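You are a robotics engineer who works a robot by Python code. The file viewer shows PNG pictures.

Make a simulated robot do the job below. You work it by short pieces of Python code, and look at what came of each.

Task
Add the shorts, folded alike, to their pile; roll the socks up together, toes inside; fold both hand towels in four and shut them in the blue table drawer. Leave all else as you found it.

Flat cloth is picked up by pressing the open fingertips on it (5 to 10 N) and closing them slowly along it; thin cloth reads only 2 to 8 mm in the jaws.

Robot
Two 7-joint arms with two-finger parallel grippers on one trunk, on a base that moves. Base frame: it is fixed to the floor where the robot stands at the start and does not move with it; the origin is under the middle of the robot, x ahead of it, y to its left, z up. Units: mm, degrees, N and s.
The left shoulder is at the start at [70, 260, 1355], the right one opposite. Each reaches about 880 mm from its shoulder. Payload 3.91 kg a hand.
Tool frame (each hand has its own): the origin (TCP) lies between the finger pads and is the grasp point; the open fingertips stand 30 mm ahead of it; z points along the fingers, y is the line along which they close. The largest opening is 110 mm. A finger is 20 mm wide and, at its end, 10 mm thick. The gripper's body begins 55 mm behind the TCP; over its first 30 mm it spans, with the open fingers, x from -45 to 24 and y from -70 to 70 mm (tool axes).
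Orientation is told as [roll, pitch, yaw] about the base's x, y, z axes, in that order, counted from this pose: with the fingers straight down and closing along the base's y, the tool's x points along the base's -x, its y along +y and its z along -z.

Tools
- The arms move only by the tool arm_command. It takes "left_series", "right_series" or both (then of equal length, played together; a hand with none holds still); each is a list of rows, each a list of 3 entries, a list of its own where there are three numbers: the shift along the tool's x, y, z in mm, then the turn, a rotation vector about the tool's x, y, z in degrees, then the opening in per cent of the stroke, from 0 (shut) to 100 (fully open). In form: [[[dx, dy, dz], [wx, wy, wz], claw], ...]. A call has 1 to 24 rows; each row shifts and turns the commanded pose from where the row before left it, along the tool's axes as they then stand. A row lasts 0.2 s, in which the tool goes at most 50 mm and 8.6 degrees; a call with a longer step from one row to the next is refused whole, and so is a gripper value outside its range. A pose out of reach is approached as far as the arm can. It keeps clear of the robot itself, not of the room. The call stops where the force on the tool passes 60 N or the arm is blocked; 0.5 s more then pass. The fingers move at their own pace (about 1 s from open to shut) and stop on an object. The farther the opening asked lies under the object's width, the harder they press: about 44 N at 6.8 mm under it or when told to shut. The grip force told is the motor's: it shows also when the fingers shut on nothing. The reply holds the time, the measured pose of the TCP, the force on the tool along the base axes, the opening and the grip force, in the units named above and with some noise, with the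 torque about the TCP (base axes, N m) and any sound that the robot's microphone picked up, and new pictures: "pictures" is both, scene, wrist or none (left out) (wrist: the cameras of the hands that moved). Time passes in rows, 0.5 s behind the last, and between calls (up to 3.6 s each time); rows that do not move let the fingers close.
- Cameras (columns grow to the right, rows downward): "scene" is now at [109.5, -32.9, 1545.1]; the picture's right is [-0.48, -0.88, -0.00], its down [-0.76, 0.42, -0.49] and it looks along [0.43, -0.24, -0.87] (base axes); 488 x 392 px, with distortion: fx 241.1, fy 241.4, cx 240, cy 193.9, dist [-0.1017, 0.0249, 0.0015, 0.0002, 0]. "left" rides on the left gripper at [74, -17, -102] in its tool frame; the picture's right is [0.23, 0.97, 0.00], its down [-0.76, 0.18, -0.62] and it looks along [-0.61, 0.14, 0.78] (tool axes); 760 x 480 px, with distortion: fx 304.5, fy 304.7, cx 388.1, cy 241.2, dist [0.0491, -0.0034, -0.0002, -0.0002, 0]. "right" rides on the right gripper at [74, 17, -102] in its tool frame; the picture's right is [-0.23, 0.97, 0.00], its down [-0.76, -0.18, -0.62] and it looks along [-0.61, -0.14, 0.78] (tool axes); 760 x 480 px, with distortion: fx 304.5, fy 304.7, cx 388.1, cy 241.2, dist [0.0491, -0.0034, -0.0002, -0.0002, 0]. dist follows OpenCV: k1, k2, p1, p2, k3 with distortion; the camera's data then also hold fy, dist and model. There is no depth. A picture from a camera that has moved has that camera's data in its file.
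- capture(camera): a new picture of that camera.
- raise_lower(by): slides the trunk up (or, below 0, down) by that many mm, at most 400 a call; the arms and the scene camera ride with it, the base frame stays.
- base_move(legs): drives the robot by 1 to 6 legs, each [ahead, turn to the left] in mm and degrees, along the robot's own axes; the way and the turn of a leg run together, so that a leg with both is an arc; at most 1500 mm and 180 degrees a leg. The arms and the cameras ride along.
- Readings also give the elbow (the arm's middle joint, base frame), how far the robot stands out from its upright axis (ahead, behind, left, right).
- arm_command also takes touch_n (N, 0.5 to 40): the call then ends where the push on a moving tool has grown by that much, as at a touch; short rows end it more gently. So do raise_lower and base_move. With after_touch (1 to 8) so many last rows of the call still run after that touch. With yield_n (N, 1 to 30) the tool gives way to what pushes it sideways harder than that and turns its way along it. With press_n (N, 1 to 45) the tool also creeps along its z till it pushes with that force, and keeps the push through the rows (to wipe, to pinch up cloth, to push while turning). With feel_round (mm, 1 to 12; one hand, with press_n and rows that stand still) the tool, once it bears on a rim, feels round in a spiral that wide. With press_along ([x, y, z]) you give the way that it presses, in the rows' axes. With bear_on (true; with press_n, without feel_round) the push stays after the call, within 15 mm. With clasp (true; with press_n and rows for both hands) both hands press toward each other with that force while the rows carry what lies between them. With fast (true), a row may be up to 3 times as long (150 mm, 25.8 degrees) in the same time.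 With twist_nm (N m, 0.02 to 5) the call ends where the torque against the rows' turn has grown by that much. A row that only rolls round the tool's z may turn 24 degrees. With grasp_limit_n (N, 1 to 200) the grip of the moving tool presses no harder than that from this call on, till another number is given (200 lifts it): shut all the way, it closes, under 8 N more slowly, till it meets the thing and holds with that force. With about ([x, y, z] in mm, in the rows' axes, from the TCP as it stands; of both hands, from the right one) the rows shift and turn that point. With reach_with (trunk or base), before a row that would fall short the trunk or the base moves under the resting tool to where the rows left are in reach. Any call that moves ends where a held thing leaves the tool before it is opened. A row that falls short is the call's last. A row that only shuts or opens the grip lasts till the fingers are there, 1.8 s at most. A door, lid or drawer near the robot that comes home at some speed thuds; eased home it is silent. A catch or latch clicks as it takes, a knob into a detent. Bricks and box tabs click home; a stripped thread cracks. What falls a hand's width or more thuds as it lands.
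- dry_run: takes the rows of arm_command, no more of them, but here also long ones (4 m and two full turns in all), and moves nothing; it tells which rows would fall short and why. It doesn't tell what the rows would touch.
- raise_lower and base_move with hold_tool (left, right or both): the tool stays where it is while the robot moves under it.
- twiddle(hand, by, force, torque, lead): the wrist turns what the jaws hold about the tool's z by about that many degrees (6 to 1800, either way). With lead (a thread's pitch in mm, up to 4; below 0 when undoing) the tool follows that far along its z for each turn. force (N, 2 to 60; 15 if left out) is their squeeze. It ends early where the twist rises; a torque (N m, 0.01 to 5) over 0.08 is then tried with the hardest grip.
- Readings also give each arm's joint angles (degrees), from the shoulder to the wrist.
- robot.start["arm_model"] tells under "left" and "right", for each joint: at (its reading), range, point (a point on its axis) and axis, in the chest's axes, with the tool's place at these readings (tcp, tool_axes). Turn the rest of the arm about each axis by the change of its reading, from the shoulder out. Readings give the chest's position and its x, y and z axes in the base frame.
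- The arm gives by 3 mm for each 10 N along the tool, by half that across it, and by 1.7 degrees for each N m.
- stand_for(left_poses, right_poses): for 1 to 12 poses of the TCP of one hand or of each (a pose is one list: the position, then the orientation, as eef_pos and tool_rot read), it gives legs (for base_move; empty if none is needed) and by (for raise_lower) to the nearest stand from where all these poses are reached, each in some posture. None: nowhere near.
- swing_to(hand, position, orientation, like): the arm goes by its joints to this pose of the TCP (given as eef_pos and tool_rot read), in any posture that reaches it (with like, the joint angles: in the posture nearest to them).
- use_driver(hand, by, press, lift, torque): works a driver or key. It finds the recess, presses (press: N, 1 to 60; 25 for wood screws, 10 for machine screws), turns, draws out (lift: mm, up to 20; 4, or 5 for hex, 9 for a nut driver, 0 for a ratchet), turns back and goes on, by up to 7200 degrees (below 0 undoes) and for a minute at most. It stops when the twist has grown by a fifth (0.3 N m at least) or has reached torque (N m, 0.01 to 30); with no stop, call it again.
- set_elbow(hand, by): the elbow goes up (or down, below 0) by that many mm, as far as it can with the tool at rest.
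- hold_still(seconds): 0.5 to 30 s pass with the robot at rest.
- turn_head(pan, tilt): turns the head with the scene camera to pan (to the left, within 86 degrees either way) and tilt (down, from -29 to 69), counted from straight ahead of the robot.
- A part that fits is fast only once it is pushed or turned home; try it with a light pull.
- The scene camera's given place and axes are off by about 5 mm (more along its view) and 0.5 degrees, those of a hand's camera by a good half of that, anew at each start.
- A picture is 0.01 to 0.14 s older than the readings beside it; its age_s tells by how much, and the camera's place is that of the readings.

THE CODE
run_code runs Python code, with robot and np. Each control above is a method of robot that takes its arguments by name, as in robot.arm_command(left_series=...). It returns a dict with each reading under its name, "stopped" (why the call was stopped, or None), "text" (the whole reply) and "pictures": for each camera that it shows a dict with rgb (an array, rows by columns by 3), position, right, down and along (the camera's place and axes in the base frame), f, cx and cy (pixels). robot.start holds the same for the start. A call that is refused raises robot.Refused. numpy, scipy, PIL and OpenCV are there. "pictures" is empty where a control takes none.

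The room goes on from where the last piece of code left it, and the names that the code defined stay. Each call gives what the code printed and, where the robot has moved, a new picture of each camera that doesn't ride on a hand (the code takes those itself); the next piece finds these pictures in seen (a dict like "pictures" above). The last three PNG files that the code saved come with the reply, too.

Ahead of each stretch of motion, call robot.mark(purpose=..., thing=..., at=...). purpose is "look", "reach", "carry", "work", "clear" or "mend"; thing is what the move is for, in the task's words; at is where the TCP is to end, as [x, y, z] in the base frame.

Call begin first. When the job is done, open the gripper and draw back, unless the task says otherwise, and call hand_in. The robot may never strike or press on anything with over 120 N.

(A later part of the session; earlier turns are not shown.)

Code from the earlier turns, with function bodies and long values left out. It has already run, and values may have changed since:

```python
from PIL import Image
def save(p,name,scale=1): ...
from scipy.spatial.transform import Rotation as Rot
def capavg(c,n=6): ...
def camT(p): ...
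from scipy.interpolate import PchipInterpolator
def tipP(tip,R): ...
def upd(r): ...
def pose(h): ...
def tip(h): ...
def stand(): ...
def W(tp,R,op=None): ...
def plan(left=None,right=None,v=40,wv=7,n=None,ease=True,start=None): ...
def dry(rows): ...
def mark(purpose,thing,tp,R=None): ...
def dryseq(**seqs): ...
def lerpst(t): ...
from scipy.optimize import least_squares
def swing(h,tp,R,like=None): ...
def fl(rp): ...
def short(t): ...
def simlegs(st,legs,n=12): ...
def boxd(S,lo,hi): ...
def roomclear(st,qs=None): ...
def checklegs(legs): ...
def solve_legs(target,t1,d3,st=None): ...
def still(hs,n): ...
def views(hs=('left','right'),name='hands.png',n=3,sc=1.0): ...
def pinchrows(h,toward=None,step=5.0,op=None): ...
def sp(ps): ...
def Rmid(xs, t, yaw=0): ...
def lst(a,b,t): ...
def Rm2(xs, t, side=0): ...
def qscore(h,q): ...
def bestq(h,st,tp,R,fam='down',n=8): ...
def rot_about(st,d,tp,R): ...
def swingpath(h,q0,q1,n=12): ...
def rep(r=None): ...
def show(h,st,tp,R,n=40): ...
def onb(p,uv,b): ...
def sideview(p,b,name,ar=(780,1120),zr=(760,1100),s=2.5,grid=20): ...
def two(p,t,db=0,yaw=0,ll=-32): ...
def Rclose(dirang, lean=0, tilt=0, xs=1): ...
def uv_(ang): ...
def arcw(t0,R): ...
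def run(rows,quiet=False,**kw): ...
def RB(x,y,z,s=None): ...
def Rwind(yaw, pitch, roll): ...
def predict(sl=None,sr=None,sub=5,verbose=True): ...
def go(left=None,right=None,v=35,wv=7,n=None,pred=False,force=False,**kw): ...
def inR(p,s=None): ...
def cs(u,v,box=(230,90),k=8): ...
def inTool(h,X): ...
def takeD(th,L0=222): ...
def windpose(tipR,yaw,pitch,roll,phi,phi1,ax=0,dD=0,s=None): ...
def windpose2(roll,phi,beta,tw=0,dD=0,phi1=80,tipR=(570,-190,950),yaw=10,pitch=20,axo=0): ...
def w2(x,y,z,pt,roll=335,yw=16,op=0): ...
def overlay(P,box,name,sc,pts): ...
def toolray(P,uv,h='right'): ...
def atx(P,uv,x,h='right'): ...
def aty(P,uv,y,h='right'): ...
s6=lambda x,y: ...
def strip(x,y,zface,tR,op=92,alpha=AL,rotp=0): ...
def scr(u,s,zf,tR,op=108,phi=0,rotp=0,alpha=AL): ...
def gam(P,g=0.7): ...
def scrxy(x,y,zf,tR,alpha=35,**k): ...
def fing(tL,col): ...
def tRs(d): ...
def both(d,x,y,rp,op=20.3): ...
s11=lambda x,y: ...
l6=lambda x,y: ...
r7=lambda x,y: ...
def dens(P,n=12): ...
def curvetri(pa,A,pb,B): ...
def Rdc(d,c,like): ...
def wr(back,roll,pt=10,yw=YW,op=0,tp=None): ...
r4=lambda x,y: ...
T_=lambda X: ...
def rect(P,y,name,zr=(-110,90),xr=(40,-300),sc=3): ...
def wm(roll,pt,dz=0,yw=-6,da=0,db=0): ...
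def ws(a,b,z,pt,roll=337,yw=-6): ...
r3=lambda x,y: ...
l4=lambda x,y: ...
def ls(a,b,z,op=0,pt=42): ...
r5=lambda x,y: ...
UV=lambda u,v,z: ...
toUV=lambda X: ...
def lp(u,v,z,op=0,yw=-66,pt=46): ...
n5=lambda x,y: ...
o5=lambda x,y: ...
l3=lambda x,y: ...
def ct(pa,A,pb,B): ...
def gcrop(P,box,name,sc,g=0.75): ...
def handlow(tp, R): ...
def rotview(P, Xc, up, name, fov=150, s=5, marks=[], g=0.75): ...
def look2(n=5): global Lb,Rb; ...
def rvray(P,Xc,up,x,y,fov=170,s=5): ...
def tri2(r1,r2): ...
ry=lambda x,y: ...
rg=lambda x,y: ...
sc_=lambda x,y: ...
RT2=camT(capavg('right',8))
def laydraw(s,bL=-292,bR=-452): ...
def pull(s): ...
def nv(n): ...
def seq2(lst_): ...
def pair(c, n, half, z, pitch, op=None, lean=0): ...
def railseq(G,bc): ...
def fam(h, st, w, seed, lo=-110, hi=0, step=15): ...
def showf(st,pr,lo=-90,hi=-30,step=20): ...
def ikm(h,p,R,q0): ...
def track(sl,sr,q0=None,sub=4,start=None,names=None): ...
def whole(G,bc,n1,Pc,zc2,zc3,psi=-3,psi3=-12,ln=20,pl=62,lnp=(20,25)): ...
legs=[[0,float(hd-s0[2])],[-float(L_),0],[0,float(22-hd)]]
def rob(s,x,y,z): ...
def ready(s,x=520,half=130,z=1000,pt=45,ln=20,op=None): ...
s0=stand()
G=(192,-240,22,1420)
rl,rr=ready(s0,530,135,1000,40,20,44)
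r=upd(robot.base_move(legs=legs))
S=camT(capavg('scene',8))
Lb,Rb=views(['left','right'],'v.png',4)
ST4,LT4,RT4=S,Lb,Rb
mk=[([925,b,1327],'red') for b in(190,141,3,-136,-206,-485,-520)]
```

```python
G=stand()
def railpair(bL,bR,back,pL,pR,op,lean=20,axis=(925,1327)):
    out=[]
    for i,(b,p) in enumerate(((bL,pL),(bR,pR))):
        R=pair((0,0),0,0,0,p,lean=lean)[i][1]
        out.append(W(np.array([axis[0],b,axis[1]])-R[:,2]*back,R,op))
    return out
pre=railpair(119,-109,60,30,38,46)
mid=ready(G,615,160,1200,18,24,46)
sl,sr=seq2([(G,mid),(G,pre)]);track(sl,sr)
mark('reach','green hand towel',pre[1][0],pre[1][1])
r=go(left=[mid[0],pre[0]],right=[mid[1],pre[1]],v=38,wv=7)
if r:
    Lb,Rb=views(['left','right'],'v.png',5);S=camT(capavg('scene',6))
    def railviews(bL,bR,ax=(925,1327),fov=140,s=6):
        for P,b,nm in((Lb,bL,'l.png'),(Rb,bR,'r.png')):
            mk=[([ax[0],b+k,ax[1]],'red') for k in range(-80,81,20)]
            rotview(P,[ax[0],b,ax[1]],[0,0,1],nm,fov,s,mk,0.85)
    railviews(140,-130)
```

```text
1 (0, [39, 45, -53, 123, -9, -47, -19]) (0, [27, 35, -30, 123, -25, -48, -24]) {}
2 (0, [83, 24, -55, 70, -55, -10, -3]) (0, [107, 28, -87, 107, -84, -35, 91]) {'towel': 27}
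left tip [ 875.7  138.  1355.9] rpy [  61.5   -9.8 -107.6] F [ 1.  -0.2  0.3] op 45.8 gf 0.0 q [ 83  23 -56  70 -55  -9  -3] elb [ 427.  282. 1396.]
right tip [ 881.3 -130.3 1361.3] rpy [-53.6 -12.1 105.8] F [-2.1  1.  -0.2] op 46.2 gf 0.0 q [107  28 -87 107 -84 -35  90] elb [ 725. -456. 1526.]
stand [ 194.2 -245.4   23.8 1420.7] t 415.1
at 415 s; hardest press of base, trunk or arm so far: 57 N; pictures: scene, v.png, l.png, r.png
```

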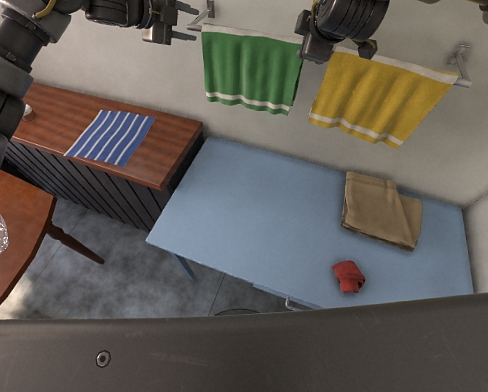

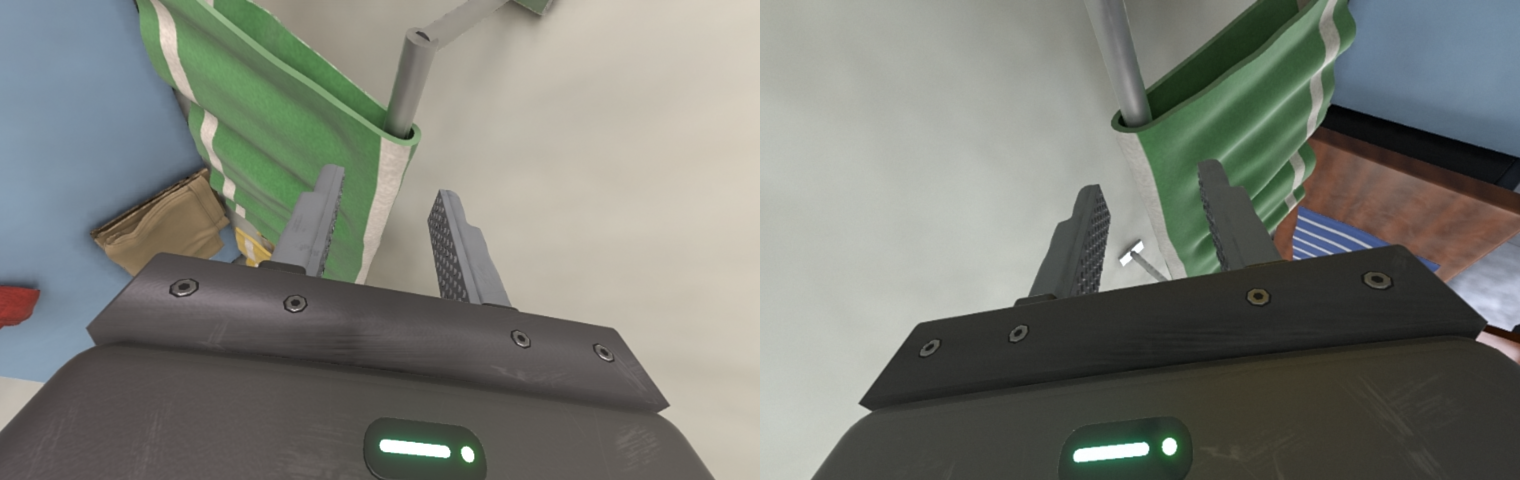

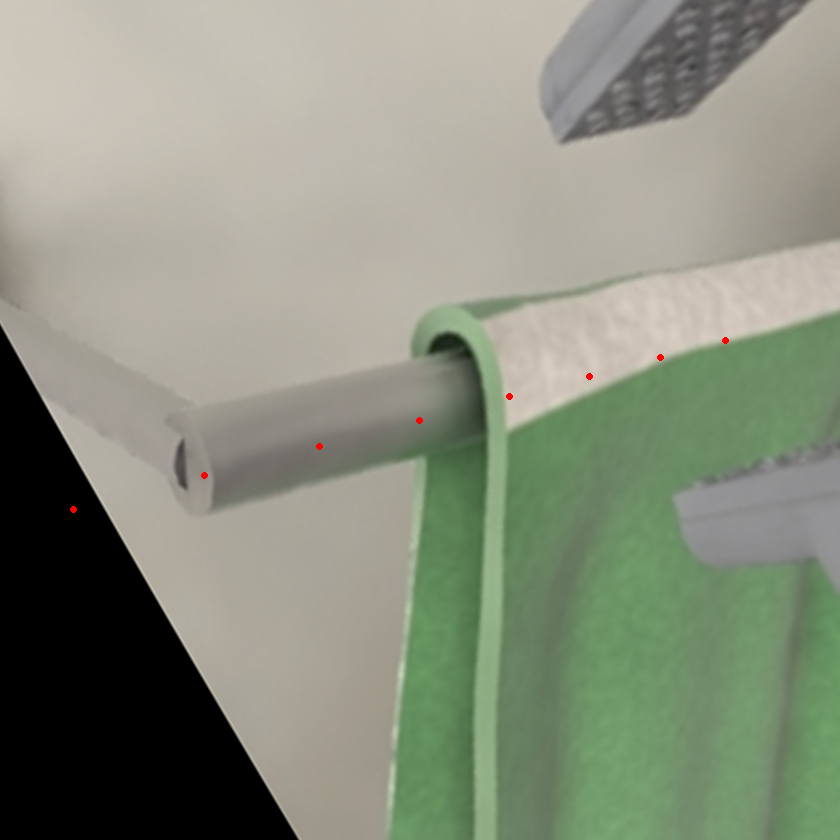

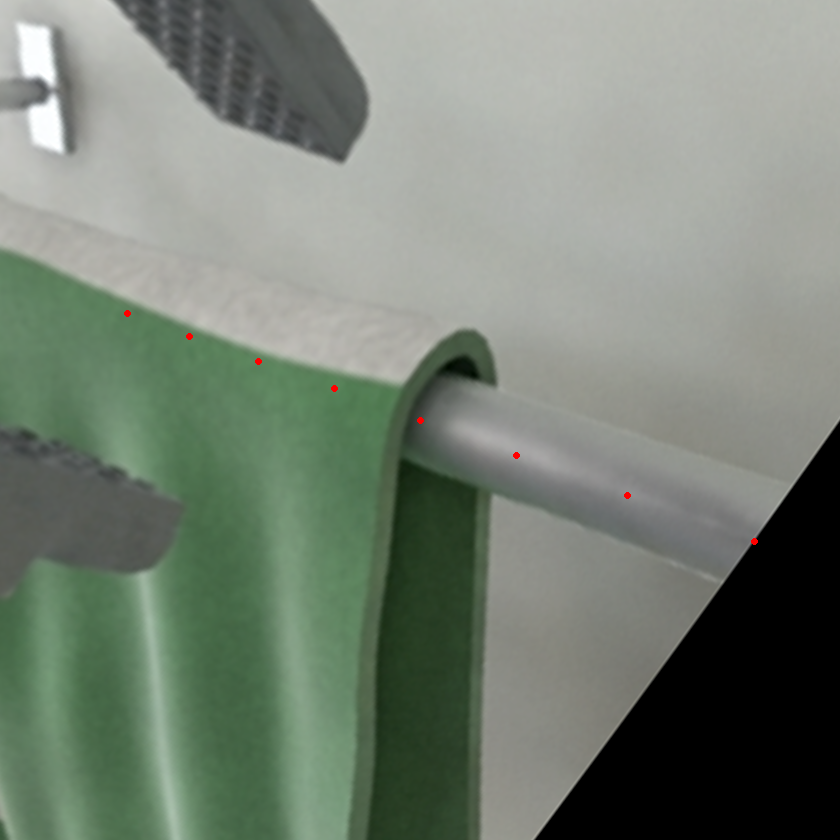

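```python
lv=lambda x,y:rvray(Lb,[925,140,1327],[0,0,1],x,y,140,6)
rv=lambda x,y:rvray(Rb,[925,-130,1327],[0,0,1],x,y,140,6)
def azline(r):
    C,d=r;t=(925-C[0])/d[0];X=C+t*d;return round(X[2],1),round(d[2]/d[0],3),round(X[1],1)
print('L',azline(lv(192,462)),azline(lv(330,431)),azline(lv(440,403)),'top/bot',azline(lv(330,380)),azline(lv(330,482)))
print('R',azline(rv(490,440)),azline(rv(720,522)),'top/bot',azline(rv(600,422)),azline(rv(600,534)))
rotview(RT4,[925,170,1327],[0,0,1],'r.png',140,6,[([925,b,1327],'red') for b in(140,160,180)],0.9)
rotview(RT2,[925,-170,1327],[0,0,1],'r2.png',140,6,[([925,b,1327],'red') for b in(-140,-160,-180,-200)],0.9)
im1=rotview(Lb,[925,130,1200],[0,0,1],'l.png',260,3,[],0.85);im2=rotview(Rb,[925,-130,1200],[0,0,1],'l2.png',260,3,[],0.85)
Image.fromarray(np.hstack([np.array(im1),np.array(im2)])).save('l.png')
import os;os.remove('l2.png')
```

```text
L (np.float64(1329.6), np.float64(-0.429), np.float64(181.9)) (np.float64(1329.1), np.float64(-0.433), np.float64(157.9)) (np.float64(1329.1), np.float64(-0.433), np.float64(135.7)) top/bot (np.float64(1337.4), np.float64(-0.375), np.float64(157.7)) (np.float64(1320.5), np.float64(-0.493), np.float64(158.2))
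R (np.float64(1328.0), np.float64(-0.608), np.float64(-144.7)) (np.float64(1328.1), np.float64(-0.607), np.float64(-184.8)) top/bot (np.float64(1337.2), np.float64(-0.538), np.float64(-164.5)) (np.float64(1318.9), np.float64(-0.676), np.float64(-165.9))
at 415 s; hardest press of base, trunk or arm so far: 57 N; pictures: r.png, r2.png, l.png
```

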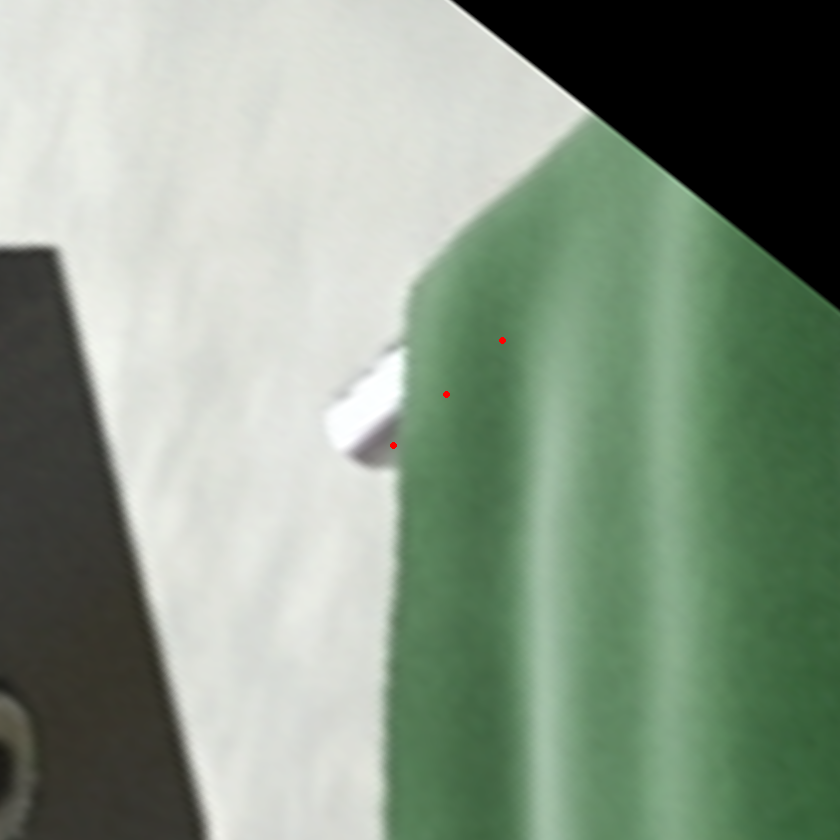

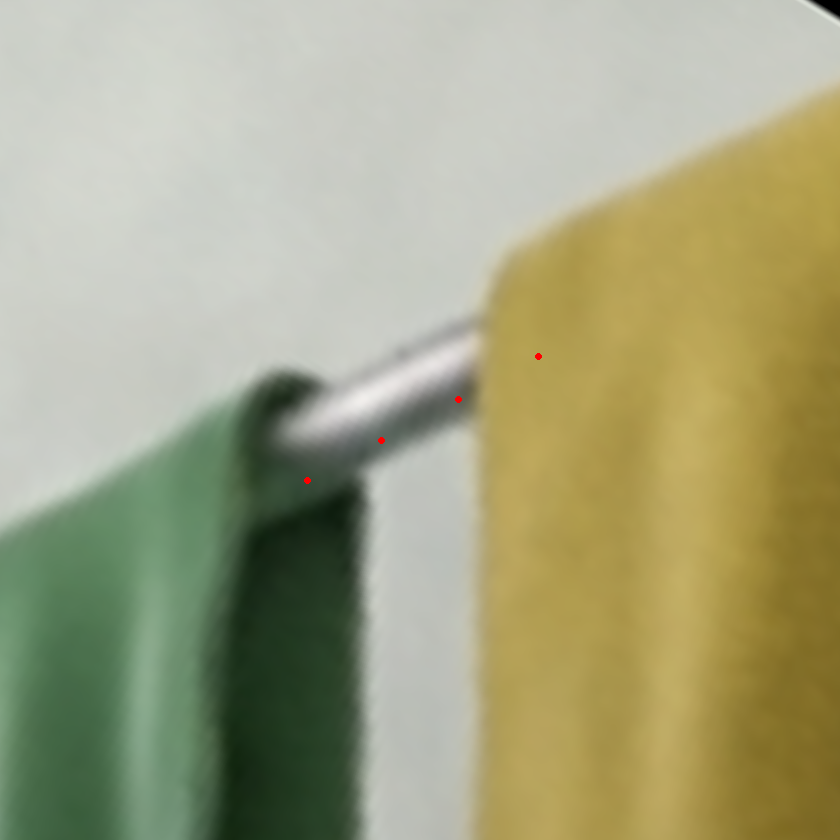

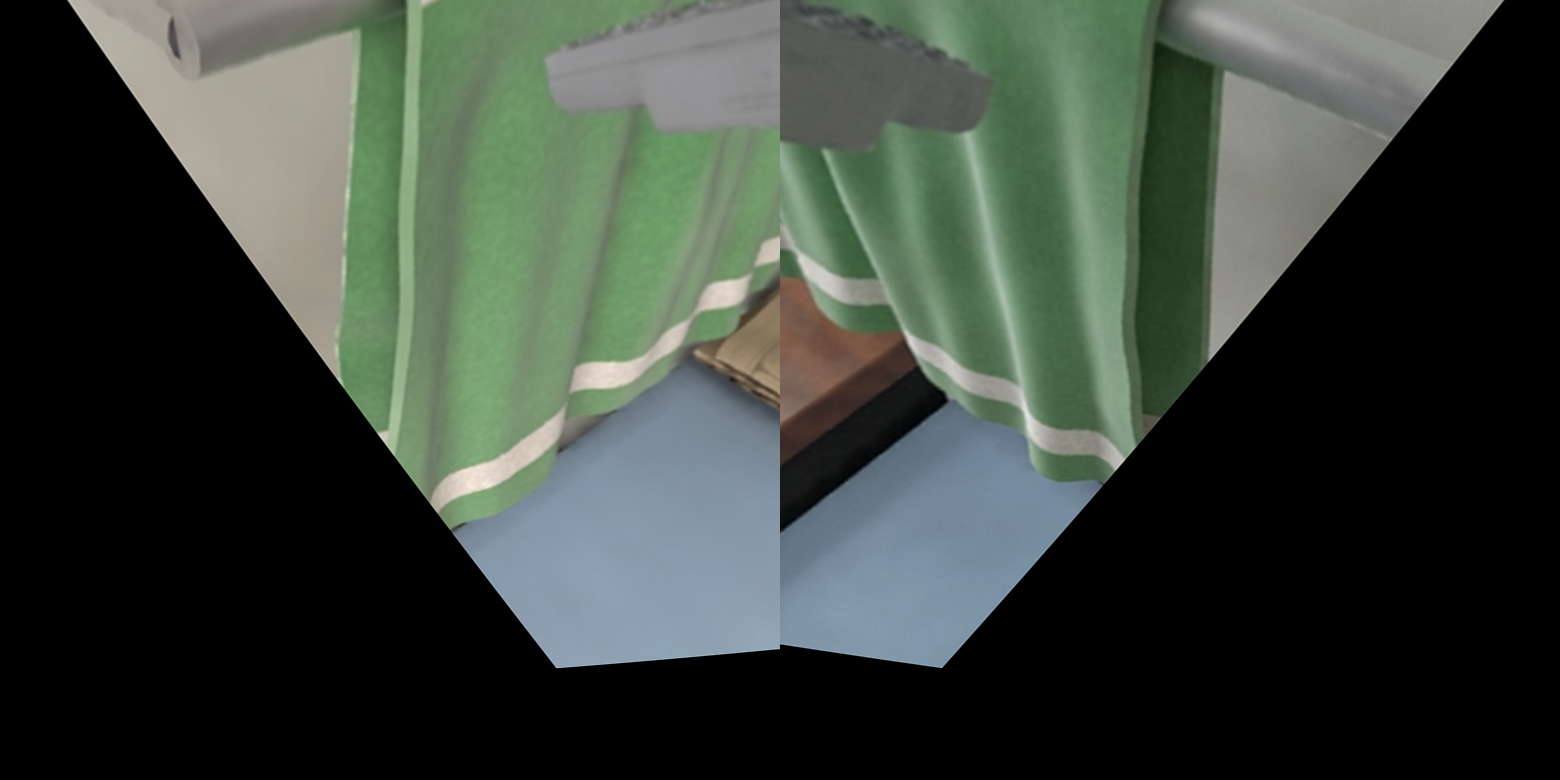

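```python
AX=(921,1330.7)
w1=railpair(110,-116,26,13,42,44,axis=AX);w2=railpair(110,-116,-7,10,43,42,axis=AX)
w2[1]=W(w2[1][0]+w2[1][1][:,2]*1.5,w2[1][1],40)
sl,sr=seq2([(G,w1),(G,w2)]);track(sl,sr)
mark('reach','green hand towel',w2[1][0],w2[1][1])
r=go(left=[w1[0],w2[0]],right=[w1[1],w2[1]],n=7)
if r:
    Lb,Rb=views(['left','right'],'v.png',4);railviews(125,-130,AX,110,7)
```

```text
1 (0, [71, 24, -55, 77, -31, -12, -16]) (0, [110, 28, -94, 101, -74, -30, 84]) {'towel': 0}
2 (0, [71, 20, -56, 70, -26, -9, -22]) (0, [107, 27, -96, 94, -68, -29, 78]) {'towel': -14}
left tip [ 927.5  108.6 1329. ] rpy [  80.3   -3.3 -109.4] F [ 0.5 -0.1 -0.1] op 42.7 gf 0.1 q [ 71  19 -56  69 -26  -9 -22] elb [ 432.  257. 1318.]
right tip [ 926.7 -113.4 1325.8] rpy [-49.  -13.4 105. ] F [-2.1  1.2  0.1] op 40.9 gf 0.0 q [108  27 -97  94 -67 -29  78] elb [ 726. -451. 1526.]
stand [ 194.3 -245.3   23.8 1420.6] t 417.7
at 420 s; hardest press of base, trunk or arm so far: 57 N; pictures: scene, v.png, l.png, r.png
```

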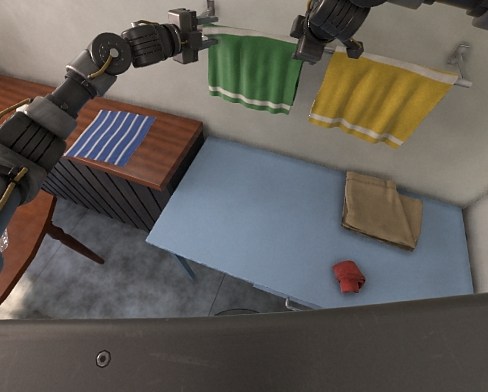

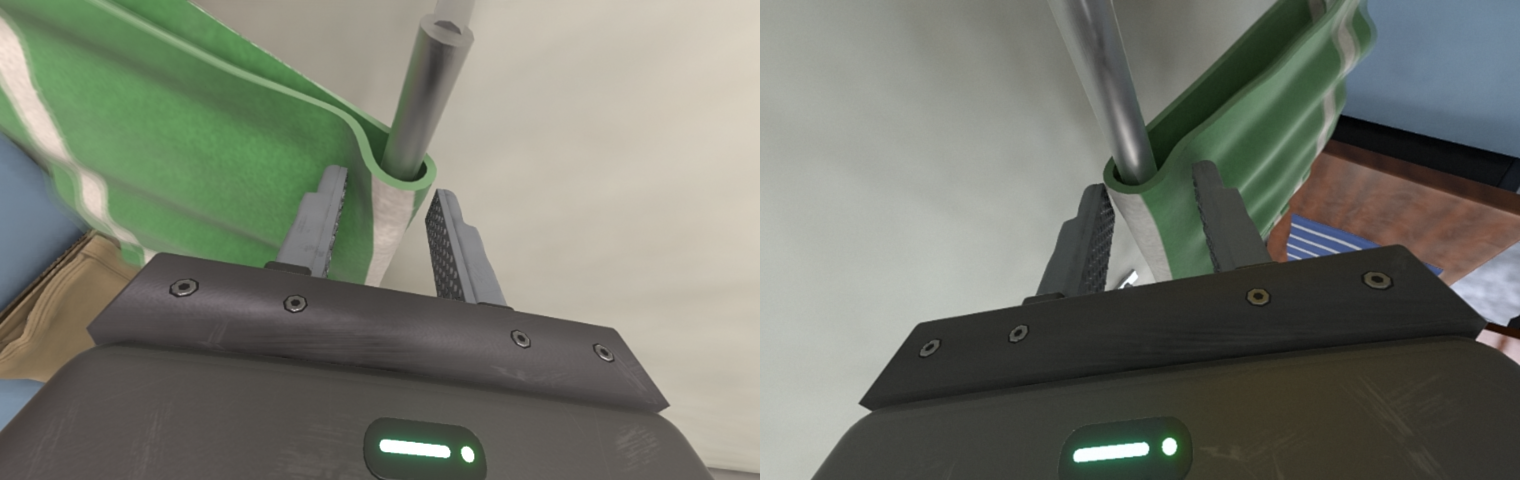

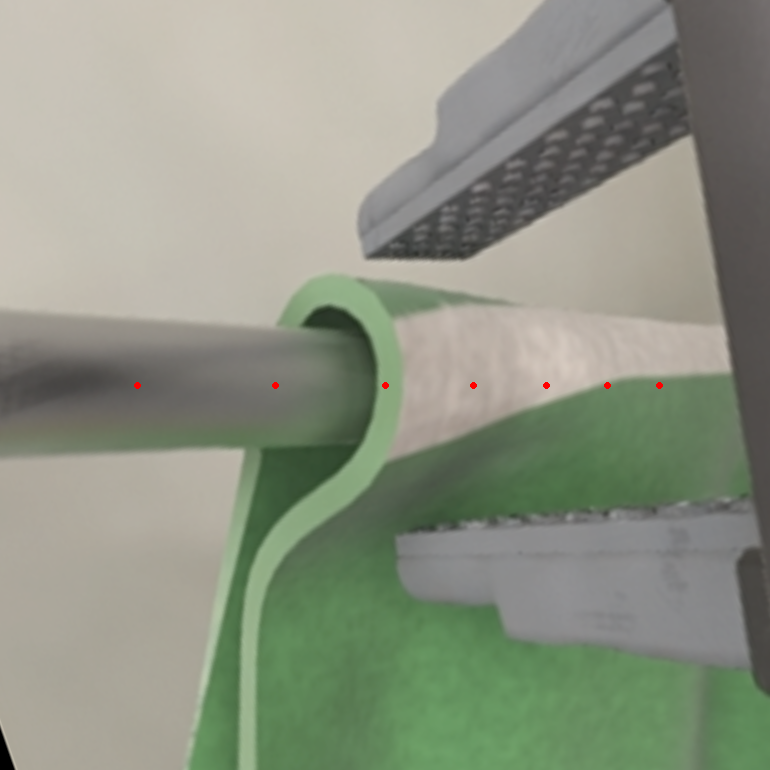

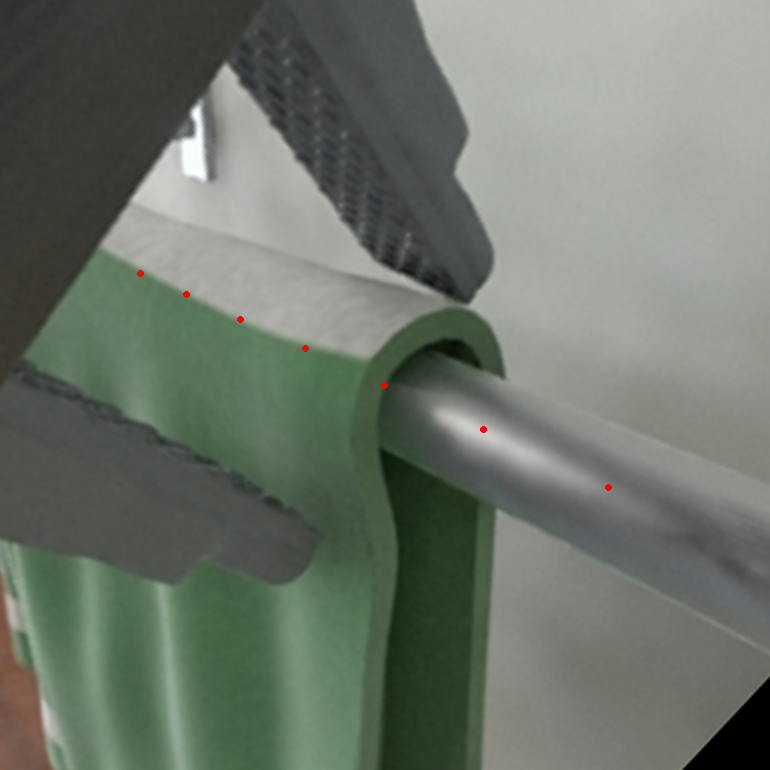

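```python
def pulloff(ps,steps):
    rows={}
    for h,p in zip(('left','right'),ps):
        R=pose(h)[1];d=R.T@np.array([-np.cos(np.radians(p)),0,np.sin(np.radians(p))])
        rows[h]=[[[0,0,0],[0,0,0],0.]]*2+[[(d*s).tolist(),[0,0,0],0.] for s in steps]
    return rows
mark('work','green hand towel',tip('right')+[-15,0,14],pose('right')[1])
rows=pulloff((12,43),[2.5,2.5,2,2,1.5,1.5,1.5,1.5,1.5,1.5,2,2])
r=run(rows,grasp_limit_n=10)
Lb,Rb=views(['left','right'],'v.png',3);railviews(125,-130,(910,1335),110,7)
```

```text
left tip [ 906.1  108.6 1333.5] rpy [  80.5   -3.4 -109.7] F [ 1.  -0.5 -0.4] op 13.6 gf 6.7 q [ 70  22 -55  76 -27 -12 -20] elb [ 416.  271. 1311.]
right tip [ 910.9 -112.9 1340.6] rpy [-48.9 -13.6 105.2] F [-3.2  0.9 -0.1] op 6.6 gf 6.6 q [110  27 -96  97 -70 -28  82] elb [ 723. -451. 1536.]
stand [ 194.3 -245.3   23.8 1420.6] t 425.6
at 426 s; hardest press of base, trunk or arm so far: 57 N; pictures: scene, v.png, l.png, r.png
```

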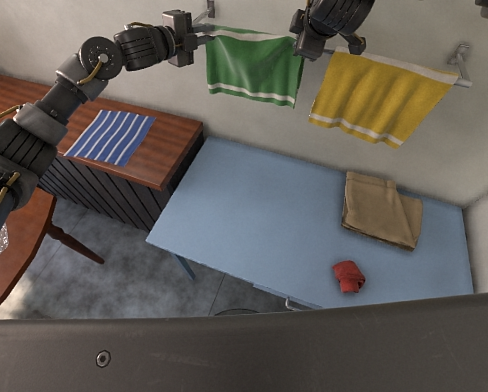

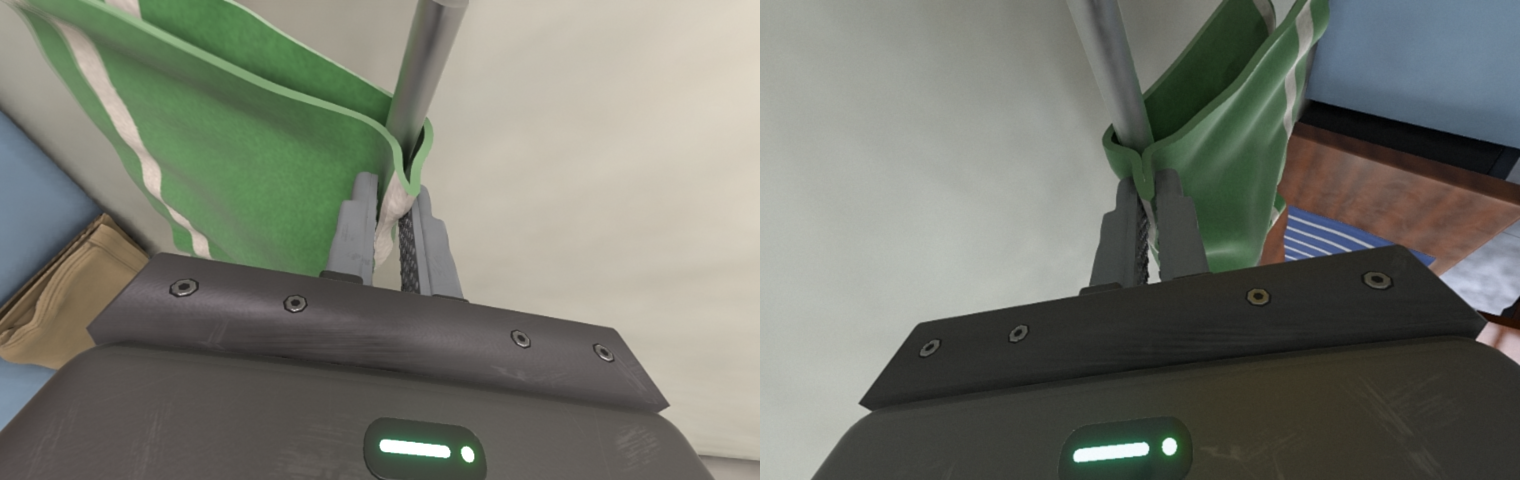

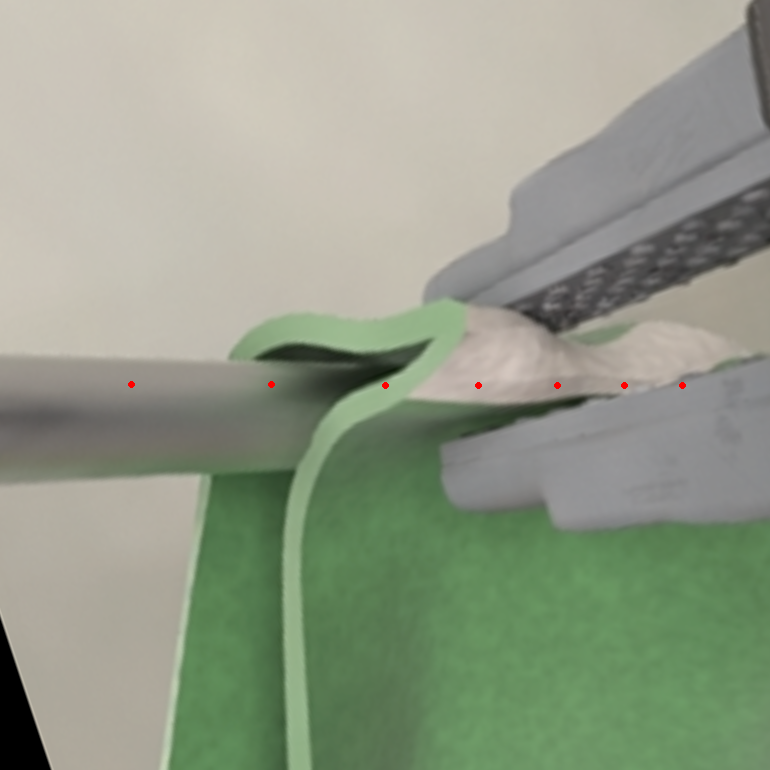

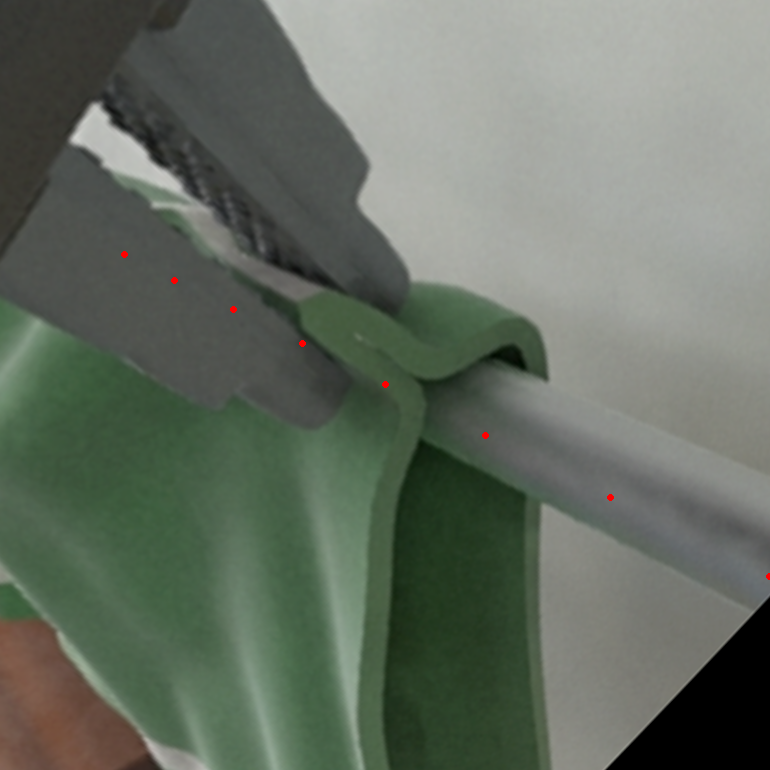

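```python
G=stand()
for n_,c_,z_,p_ in[(8,(765,-20),1510,8),(12,(750,-28),1500,8),(15,(735,-35),1480,12)]:
    L=[(G,pair((885,-2),0,111.5,1375,22,lean=20)),(G,pair((835,-8),3,111.5,1445,14,lean=20)),(G,pair(c_,n_,111.5,z_,p_,lean=20)),(G,pair((735,-35),18,111.5,1380,20,lean=20)),(G,pair((745,-35),22,111.5,1200,35,lean=20))]
    sl,sr=seq2(L);print(n_,c_,z_,short(dryseq(left=sl,right=sr)));track(sl,sr)
```

```text
8 (765, -20) 1510 every row is in reach
1 (0, [80, 23, -54, 76, -47, -14, -5]) (0, [116, 21, -106, 111, -78, -49, 100]) {'towel': 0}
2 (0, [80, 29, -50, 95, -48, -24, 4]) (0, [131, 16, -116, 122, -79, -48, 115]) {}
3 (0, [85, 34, -47, 115, -57, -35, 23]) (0, [148, 12, -121, 133, -76, -45, 124]) {}
4 (0, [89, 33, -65, 131, -77, -50, 64]) (0, [132, 24, -121, 140, -63, -55, 106]) {}
5 (0, [71, 32, -72, 123, -62, -56, 51]) (0, [100, 39, -116, 128, -31, -54, 56]) {}
12 (750, -28) 1500 every row is in reach
1 (0, [80, 23, -54, 76, -47, -14, -5]) (0, [116, 21, -106, 111, -78, -49, 100]) {'towel': 0}
2 (0, [80, 29, -50, 95, -48, -24, 4]) (0, [131, 16, -116, 122, -79, -48, 115]) {}
3 (0, [88, 34, -50, 122, -64, -43, 36]) (0, [146, 16, -120, 137, -74, -49, 120]) {}
4 (0, [90, 33, -66, 131, -76, -50, 64]) (0, [131, 24, -120, 140, -64, -55, 106]) {}
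5 (0, [72, 33, -73, 123, -62, -56, 51]) (0, [100, 39, -115, 128, -32, -54, 56]) {}
15 (735, -35) 1480 every row is in reach
1 (0, [80, 23, -54, 76, -47, -14, -5]) (0, [116, 21, -106, 111, -78, -49, 100]) {'towel': 0}
2 (0, [80, 29, -50, 95, -48, -24, 4]) (0, [131, 16, -116, 122, -79, -48, 115]) {}
3 (0, [94, 34, -57, 128, -75, -44, 55]) (0, [143, 21, -116, 139, -72, -47, 114]) {}
4 (0, [92, 34, -69, 131, -74, -50, 64]) (0, [130, 24, -119, 140, -66, -55, 107]) {}
5 (0, [73, 33, -75, 123, -60, -56, 52]) (0, [98, 39, -113, 128, -33, -54, 56]) {}
at 426 s; hardest press of base, trunk or arm so far: 57 N; pictures: scene
```

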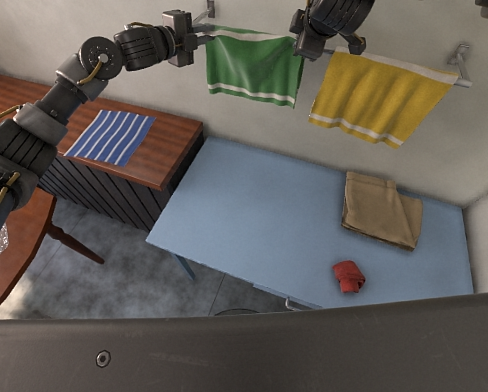

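```python
def pairrows(keys,v=30,wv=7,n=None,ease=(1,1),p0=None,ln0=None,op=0.):
    # keys: (a,b,n,half,z,pitch,leanL,leanR); both hands move as one, from where they are
    tl,tr=tip('left'),tip('right');c=(tl+tr)/2;d=tl-tr
    n0=np.degrees(np.arctan2(-d[0],d[1]));n0=n0+360*round((keys[0][2]-n0)/360)
    Rs0={h:pose(h)[1] for h in('left','right')}
    def fit(x):
        pr=pair(c,n0,0,0,x[0],lean=(x[1],x[2]))
        return np.r_[Rot.from_matrix(pr[0][1].T@Rs0['left']).as_rotvec(),Rot.from_matrix(pr[1][1].T@Rs0['right']).as_rotvec()]
    x=least_squares(fit,list(keys[0][5:8])).x
    K=np.array([[c[0],c[1],n0,np.hypot(d[0],d[1])/2,c[2],*x]]+[list(k) for k in keys],float)
    mk_=lambda k:pair(k[:2],k[2],k[3],k[4],k[5],lean=(k[6],k[7]))
    def cost(k0,k1):
        a_,b_=mk_(k0),mk_(k1)
        return max(max(np.linalg.norm(tipP(a_[i][0],a_[i][1])-tipP(b_[i][0],b_[i][1]))/v,np.degrees(Rot.from_matrix(a_[i][1].T@b_[i][1]).magnitude())/wv) for i in(0,1))
    base=mk_(K[0]);res=[(t_-base[i][0],Rot.from_matrix(base[i][1].T@Rs0[h]).as_rotvec()) for i,(h,t_) in enumerate((('left',tl),('right',tr)))]
    seg=[max(cost(K[i],K[i+1]),0.3) for i in range(len(K)-1)];seg[0]+=max(np.degrees(np.linalg.norm(r_[1])) for r_ in res)/wv*0.7
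    T=np.r_[0,np.cumsum(seg)];F=PchipInterpolator(T,K)
    N=n or int(np.ceil(T[-1]*1.1+0.5*sum(ease)))
    while True:
        w=np.ones(N)
        if ease[0]:w[0]=.4;w[1]=.8
        if ease[1]:w[-1]=.4;w[-2]=.8
        ts=np.r_[0,np.cumsum(w)]/w.sum()*T[-1];rows={};smp={};ok=True
        for i,h in enumerate(('left','right')):
            P=[];Rs=[]
            for t in ts:
                tp_,R,_=mk_(F(t))[i];k=max(0,1-t/T[1]);R=R@Rot.from_rotvec(res[i][1]*k).as_matrix();P.append(tipP(tp_+res[i][0]*k,R));Rs.append(R)
            rows[h]=[[(Rs[j].T@(P[j+1]-P[j])).tolist(),Rot.from_matrix(Rs[j].T@Rs[j+1]).as_rotvec(degrees=True).tolist(),float(op)/1.1] for j in range(N)]
            smp[h]=(P,Rs);ok&=all(np.linalg.norm(r_[0])<49 and np.linalg.norm(r_[1])<8.5 for r_ in rows[h])
        if ok: break
        N+=1
    plan.smp=smp;return rows
keys=[(885,-2,0,111.5,1375,22,20,20),(835,-8,3,111.5,1445,14,20,20),(750,-28,12,111.5,1500,8,20,20),(735,-35,18,111.5,1390,20,20,20),(745,-35,22,111.5,1240,32,20,20)]
rows=pairrows(keys,v=30);txt=dry(rows);print(len(rows['left']),txt)
if 'every' in txt:
    mark('carry','green hand towel',plan.smp['right'][0][-1]+30*plan.smp['right'][1][-1][:,2],plan.smp['right'][1][-1])
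    r=run(rows,grasp_limit_n=25)
    S=camT(capavg('scene',3));Lb,Rb=views(['left','right'],'v.png',2);save(S,'s.png',2)
```

```text
22 every row is in reach
left tip [ 703.    67.  1239.9] rpy [ 59.7 -10.3 -85. ] F [ 1.  -0.4  0. ] op 5.9 gf 24.7 q [ 84  32 -82 126 -63 -55  62] elb [ 389.  317. 1387.]
right tip [ 787.  -139.3 1239.1] rpy [-59.9 -10.1 129.3] F [-3.6  1.8  0.3] op 4.9 gf 27.0 q [ 104   39 -113  131  -38  -54   61] elb [ 728. -531. 1483.]
stand [ 194.2 -245.4   23.8 1419.9] t 431.3
at 433 s; hardest press of base, trunk or arm so far: 57 N; pictures: scene, v.png, s.png
```

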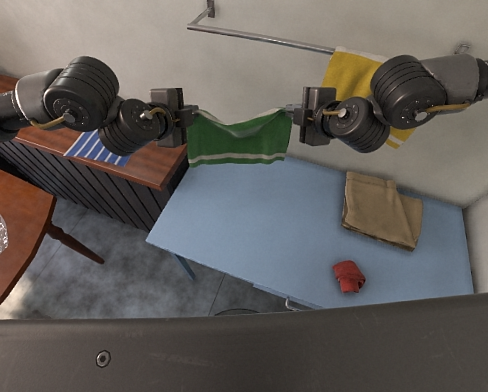

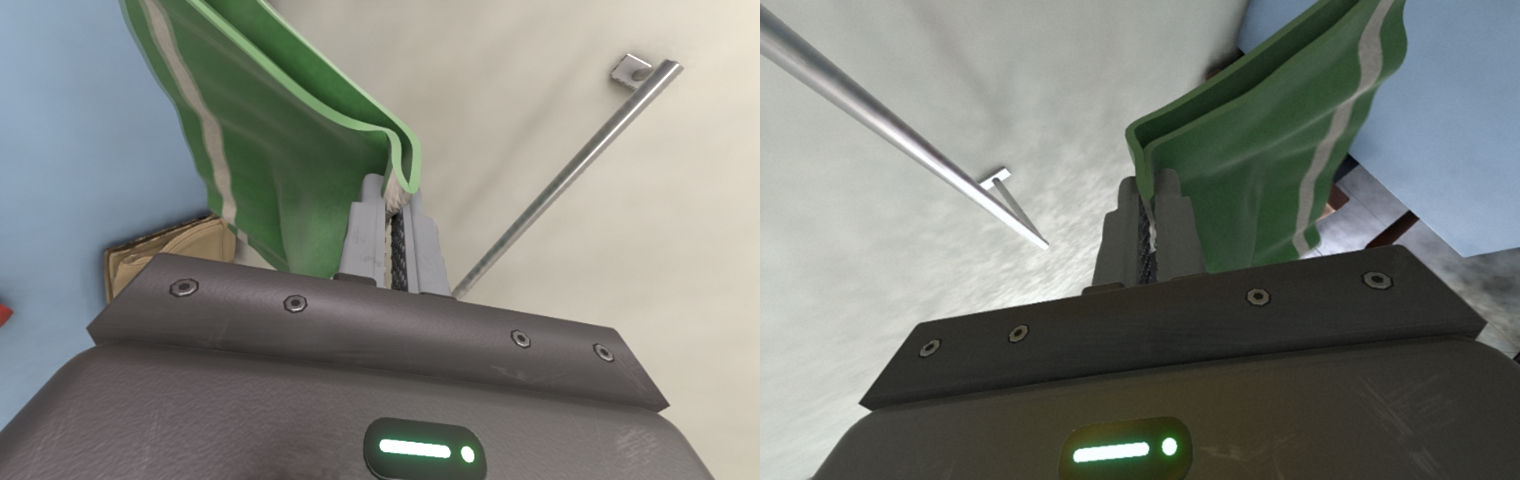

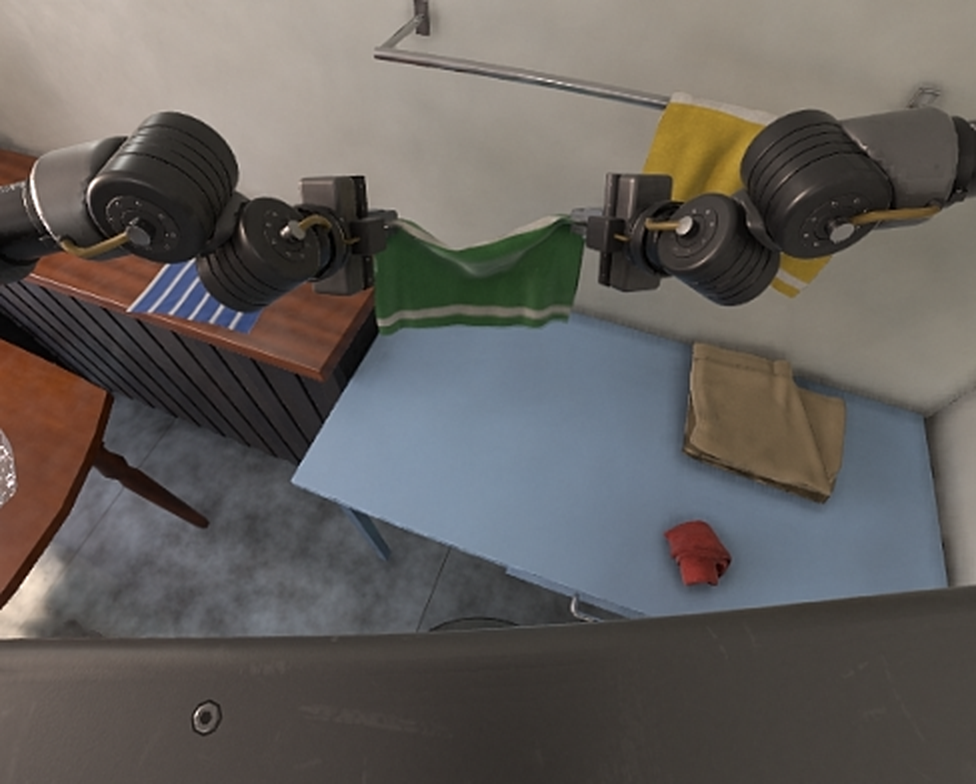

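```python
def laykeys(Pc,n1,half=118,pl=55,ln=(15,20)):
    Pc=np.array(Pc,float);k=lambda d,z,p:(*(Pc+nv(n1)*d),n1,half,z,p,*ln)
    return [k(95,1020,pl-8),k(75,960,pl-4),k(10,880,pl),k(-55,822,pl),k(-88,791,pl)]
def k2p(k): return pair(k[:2],k[2],k[3],k[4],k[5],lean=(k[6],k[7]))
for psi,n1,Pc,zc,pl,ln in[(-7,30,(668,-220),1420,55,(15,20)),(-7,30,(668,-220),1380,55,(5,20)),(-7,35,(672,-220),1380,50,(5,15)),(0,35,(672,-220),1400,50,(10,15)),(10,35,(672,-200),1400,50,(15,15))]:
    s1=(194,-245,psi,1420);s2=(194,-245,psi,zc);n2=n1-90
    L=[(s2,k2p(k)) for k in laykeys(Pc,n1,118,pl,ln)]
    L2=[(s2,pair(np.array(Pc)-nv(n1)*110,n1,112,850,pl+5,lean=ln)),(s2,pair(Pc,(n1+n2)/2,100,860,80,lean=15)),(s2,pair(Pc,n2,82,786,89.9,lean=(15,20))),(s2,pair(Pc,n2,82,930,89.9,lean=(15,20)))]
    sl,sr=seq2(L+L2);print('==',psi,n1,Pc,zc,pl,ln,short(dryseq(left=sl,right=sr)));track(sl,sr,sub=3)
```

```text
== -7 30 (668, -220) 1420 55 (15, 20) left : row 1, 2, 3, 4, 5, 6, 7 (row 1: joint 3, 5 at its end ; short by 98.0 mm and 16.0 degrees; another posture of the arm reaches the last pose; )
1 (14, [91, 2, -146, 127, -84, -57, 172]) (0, [81, 15, -118, 82, -12, -5, 18]) {}
2 (11, [82, 1, -146, 119, -84, -61, 172]) (0, [76, 13, -120, 77, -12, -3, 17]) {}
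3 (5, [68, -3, -145, 109, -84, -64, 172]) (0, [69, 16, -124, 77, -8, -5, 13]) {}
4 (6, [57, -9, -146, 97, -84, -66, 172]) (0, [61, 20, -127, 78, 0, -7, 7]) {'table': 36}
5 (5, [50, -12, -147, 89, -84, -67, 171]) (0, [57, 21, -128, 76, 4, -7, 4]) {'table': 6}
6 (21, [59, -10, -141, 105, -84, -62, 172]) (0, [66, 26, -129, 93, -5, -14, 9]) {'table': 23}
7 (0, [82, 22, -146, 93, -13, -11, 57]) (0, [64, 11, -112, 89, -44, -32, 75]) {}
8 (0, [65, -3, -147, 35, -30, 37, 12]) (0, [45, 6, -102, 79, -37, -48, 103]) {'table': 4}
9 (0, [86, 9, -135, 70, -41, 25, 16]) (0, [57, 5, -92, 101, -77, -50, 140]) {}
== -7 30 (668, -220) 1380 55 (5, 20) left : row 1, 2, 3, 4, 5, 6, 7 (row 1: joint 3, 7 at its end ; short by 58.0 mm and 13.0 degrees; another posture of the arm reaches the last pose; )
1 (12, [99, -2, -141, 128, -84, -37, 172]) (0, [85, 16, -116, 86, -16, -6, 21]) {}
2 (11, [90, -2, -142, 122, -84, -42, 172]) (0, [80, 15, -118, 82, -15, -5, 20]) {}
3 (10, [76, -6, -142, 113, -84, -46, 172]) (0, [73, 18, -122, 84, -11, -7, 15]) {}
4 (17, [65, -12, -143, 103, -84, -47, 172]) (0, [66, 23, -126, 86, -3, -11, 8]) {'table': 32}
5 (21, [59, -12, -142, 97, -84, -52, 170]) (0, [62, 25, -127, 85, 1, -11, 4]) {'table': 0}
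6 (31, [68, -12, -137, 110, -84, -44, 172]) (0, [70, 28, -127, 100, -8, -17, 12]) {'table': 20}
7 (0, [84, 27, -138, 99, -22, -13, 55]) (0, [70, 11, -113, 96, -48, -31, 83]) {}
8 (0, [74, 1, -147, 50, -28, 32, 17]) (0, [52, 5, -105, 86, -45, -48, 116]) {'table': 4}
9 (0, [92, 10, -136, 77, -40, 26, 20]) (0, [67, 2, -99, 107, -78, -43, 154]) {}
== -7 35 (672, -220) 1380 50 (5, 15) left : row 1, 2, 3, 4, 5, 6, 7 (row 1: joint 3, 5, 7 at its end ; short by 114.0 mm and 25.0 degrees; another posture of the arm reaches the last pose; )
1 (33, [99, -5, -141, 124, -84, -31, 172]) (0, [84, 15, -117, 86, -12, -10, 16]) {}
2 (31, [89, -5, -142, 118, -84, -36, 172]) (0, [79, 14, -119, 82, -11, -9, 14]) {}
3 (29, [76, -9, -142, 108, -84, -39, 172]) (0, [72, 17, -123, 83, -7, -10, 10]) {}
4 (36, [64, -12, -141, 98, -84, -45, 172]) (0, [65, 22, -127, 85, 2, -12, 2]) {'table': 26}
5 (40, [57, -12, -139, 92, -84, -50, 169]) (0, [61, 24, -129, 83, 6, -12, -1]) {'table': -8}
6 (50, [67, -12, -134, 106, -84, -41, 172]) (0, [70, 28, -129, 99, -3, -19, 5]) {'table': 13}
7 (0, [84, 27, -139, 101, -21, -16, 61]) (0, [71, 11, -114, 93, -45, -27, 76]) {}
8 (0, [74, 3, -146, 53, -27, 30, 22]) (0, [53, 7, -106, 86, -43, -45, 110]) {'table': 4}
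9 (0, [92, 11, -136, 78, -39, 24, 24]) (0, [68, 5, -99, 107, -74, -41, 144]) {}
== 0 35 (672, -220) 1400 50 (10, 15) left : row 1, 2, 3, 4, 5, 6, 7, 8 (row 1: joint 3, 5, 7 at its end ; short by 76.0 mm and 15.0 degrees; another posture of the arm reaches the last pose; )
1 (19, [95, -11, -143, 120, -84, -41, 172]) (0, [82, 24, -118, 92, -8, -15, 15]) {}
2 (17, [86, -11, -145, 113, -84, -45, 172]) (0, [77, 23, -120, 87, -7, -13, 13]) {}
3 (14, [72, -12, -143, 104, -84, -51, 170]) (0, [69, 25, -124, 87, -2, -14, 8]) {}
4 (26, [58, -12, -139, 92, -84, -59, 162]) (0, [62, 29, -128, 87, 7, -15, 1]) {'table': 27}
5 (26, [49, -12, -135, 82, -84, -66, 155]) (0, [57, 30, -129, 84, 12, -13, -3]) {'table': -7}
6 (42, [61, -12, -133, 101, -84, -56, 163]) (0, [66, 35, -130, 100, 2, -21, 2]) {'table': 12}
7 (0, [82, 17, -139, 92, -21, -11, 59]) (0, [68, 19, -114, 97, -43, -32, 76]) {}
8 (2, [62, -12, -147, 20, -38, 44, 7]) (0, [50, 13, -105, 88, -38, -48, 109]) {'table': 4}
9 (0, [85, 2, -128, 62, -50, 27, 12]) (0, [64, 12, -98, 110, -74, -46, 147]) {}
== 10 35 (672, -200) 1400 50 (15, 15) left : row 5, 6, 8, 9 (row 5: the arm would meet the robot's body; short by 45.0 mm and 0.0 degrees; another posture of the arm reaches the last pose; )
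1 (5, [93, -12, -141, 117, -84, -53, 164]) (0, [81, 35, -119, 101, -6, -22, 15]) {}
2 (3, [84, -11, -141, 110, -83, -57, 160]) (0, [76, 34, -121, 96, -5, -21, 14]) {}
3 (1, [69, -12, -139, 100, -84, -63, 157]) (0, [68, 35, -124, 95, 2, -21, 8]) {}
4 (7, [55, -12, -135, 90, -84, -71, 150]) (0, [59, 38, -128, 94, 13, -21, -1]) {'table': 34}
5 (6, [43, -5, -121, 83, -79, -86, 128]) (0, [53, 38, -129, 91, 19, -20, -4]) {'table': 7}
6 (0, [26, 7, -85, 101, -75, -101, 90]) (0, [62, 44, -130, 107, 9, -28, 0]) {'table': 27}
7 (0, [62, 17, -96, 78, -52, -16, 31]) (0, [67, 27, -114, 104, -42, -38, 83]) {}
8 (38, [67, -12, -140, 34, -34, 31, 4]) (0, [48, 20, -105, 94, -38, -52, 116]) {'table': 4}
9 (24, [82, -12, -130, 44, -54, 35, 1]) (0, [65, 16, -101, 117, -78, -49, 162]) {}
at 433 s; hardest press of base, trunk or arm so far: 57 N; pictures: scene
```

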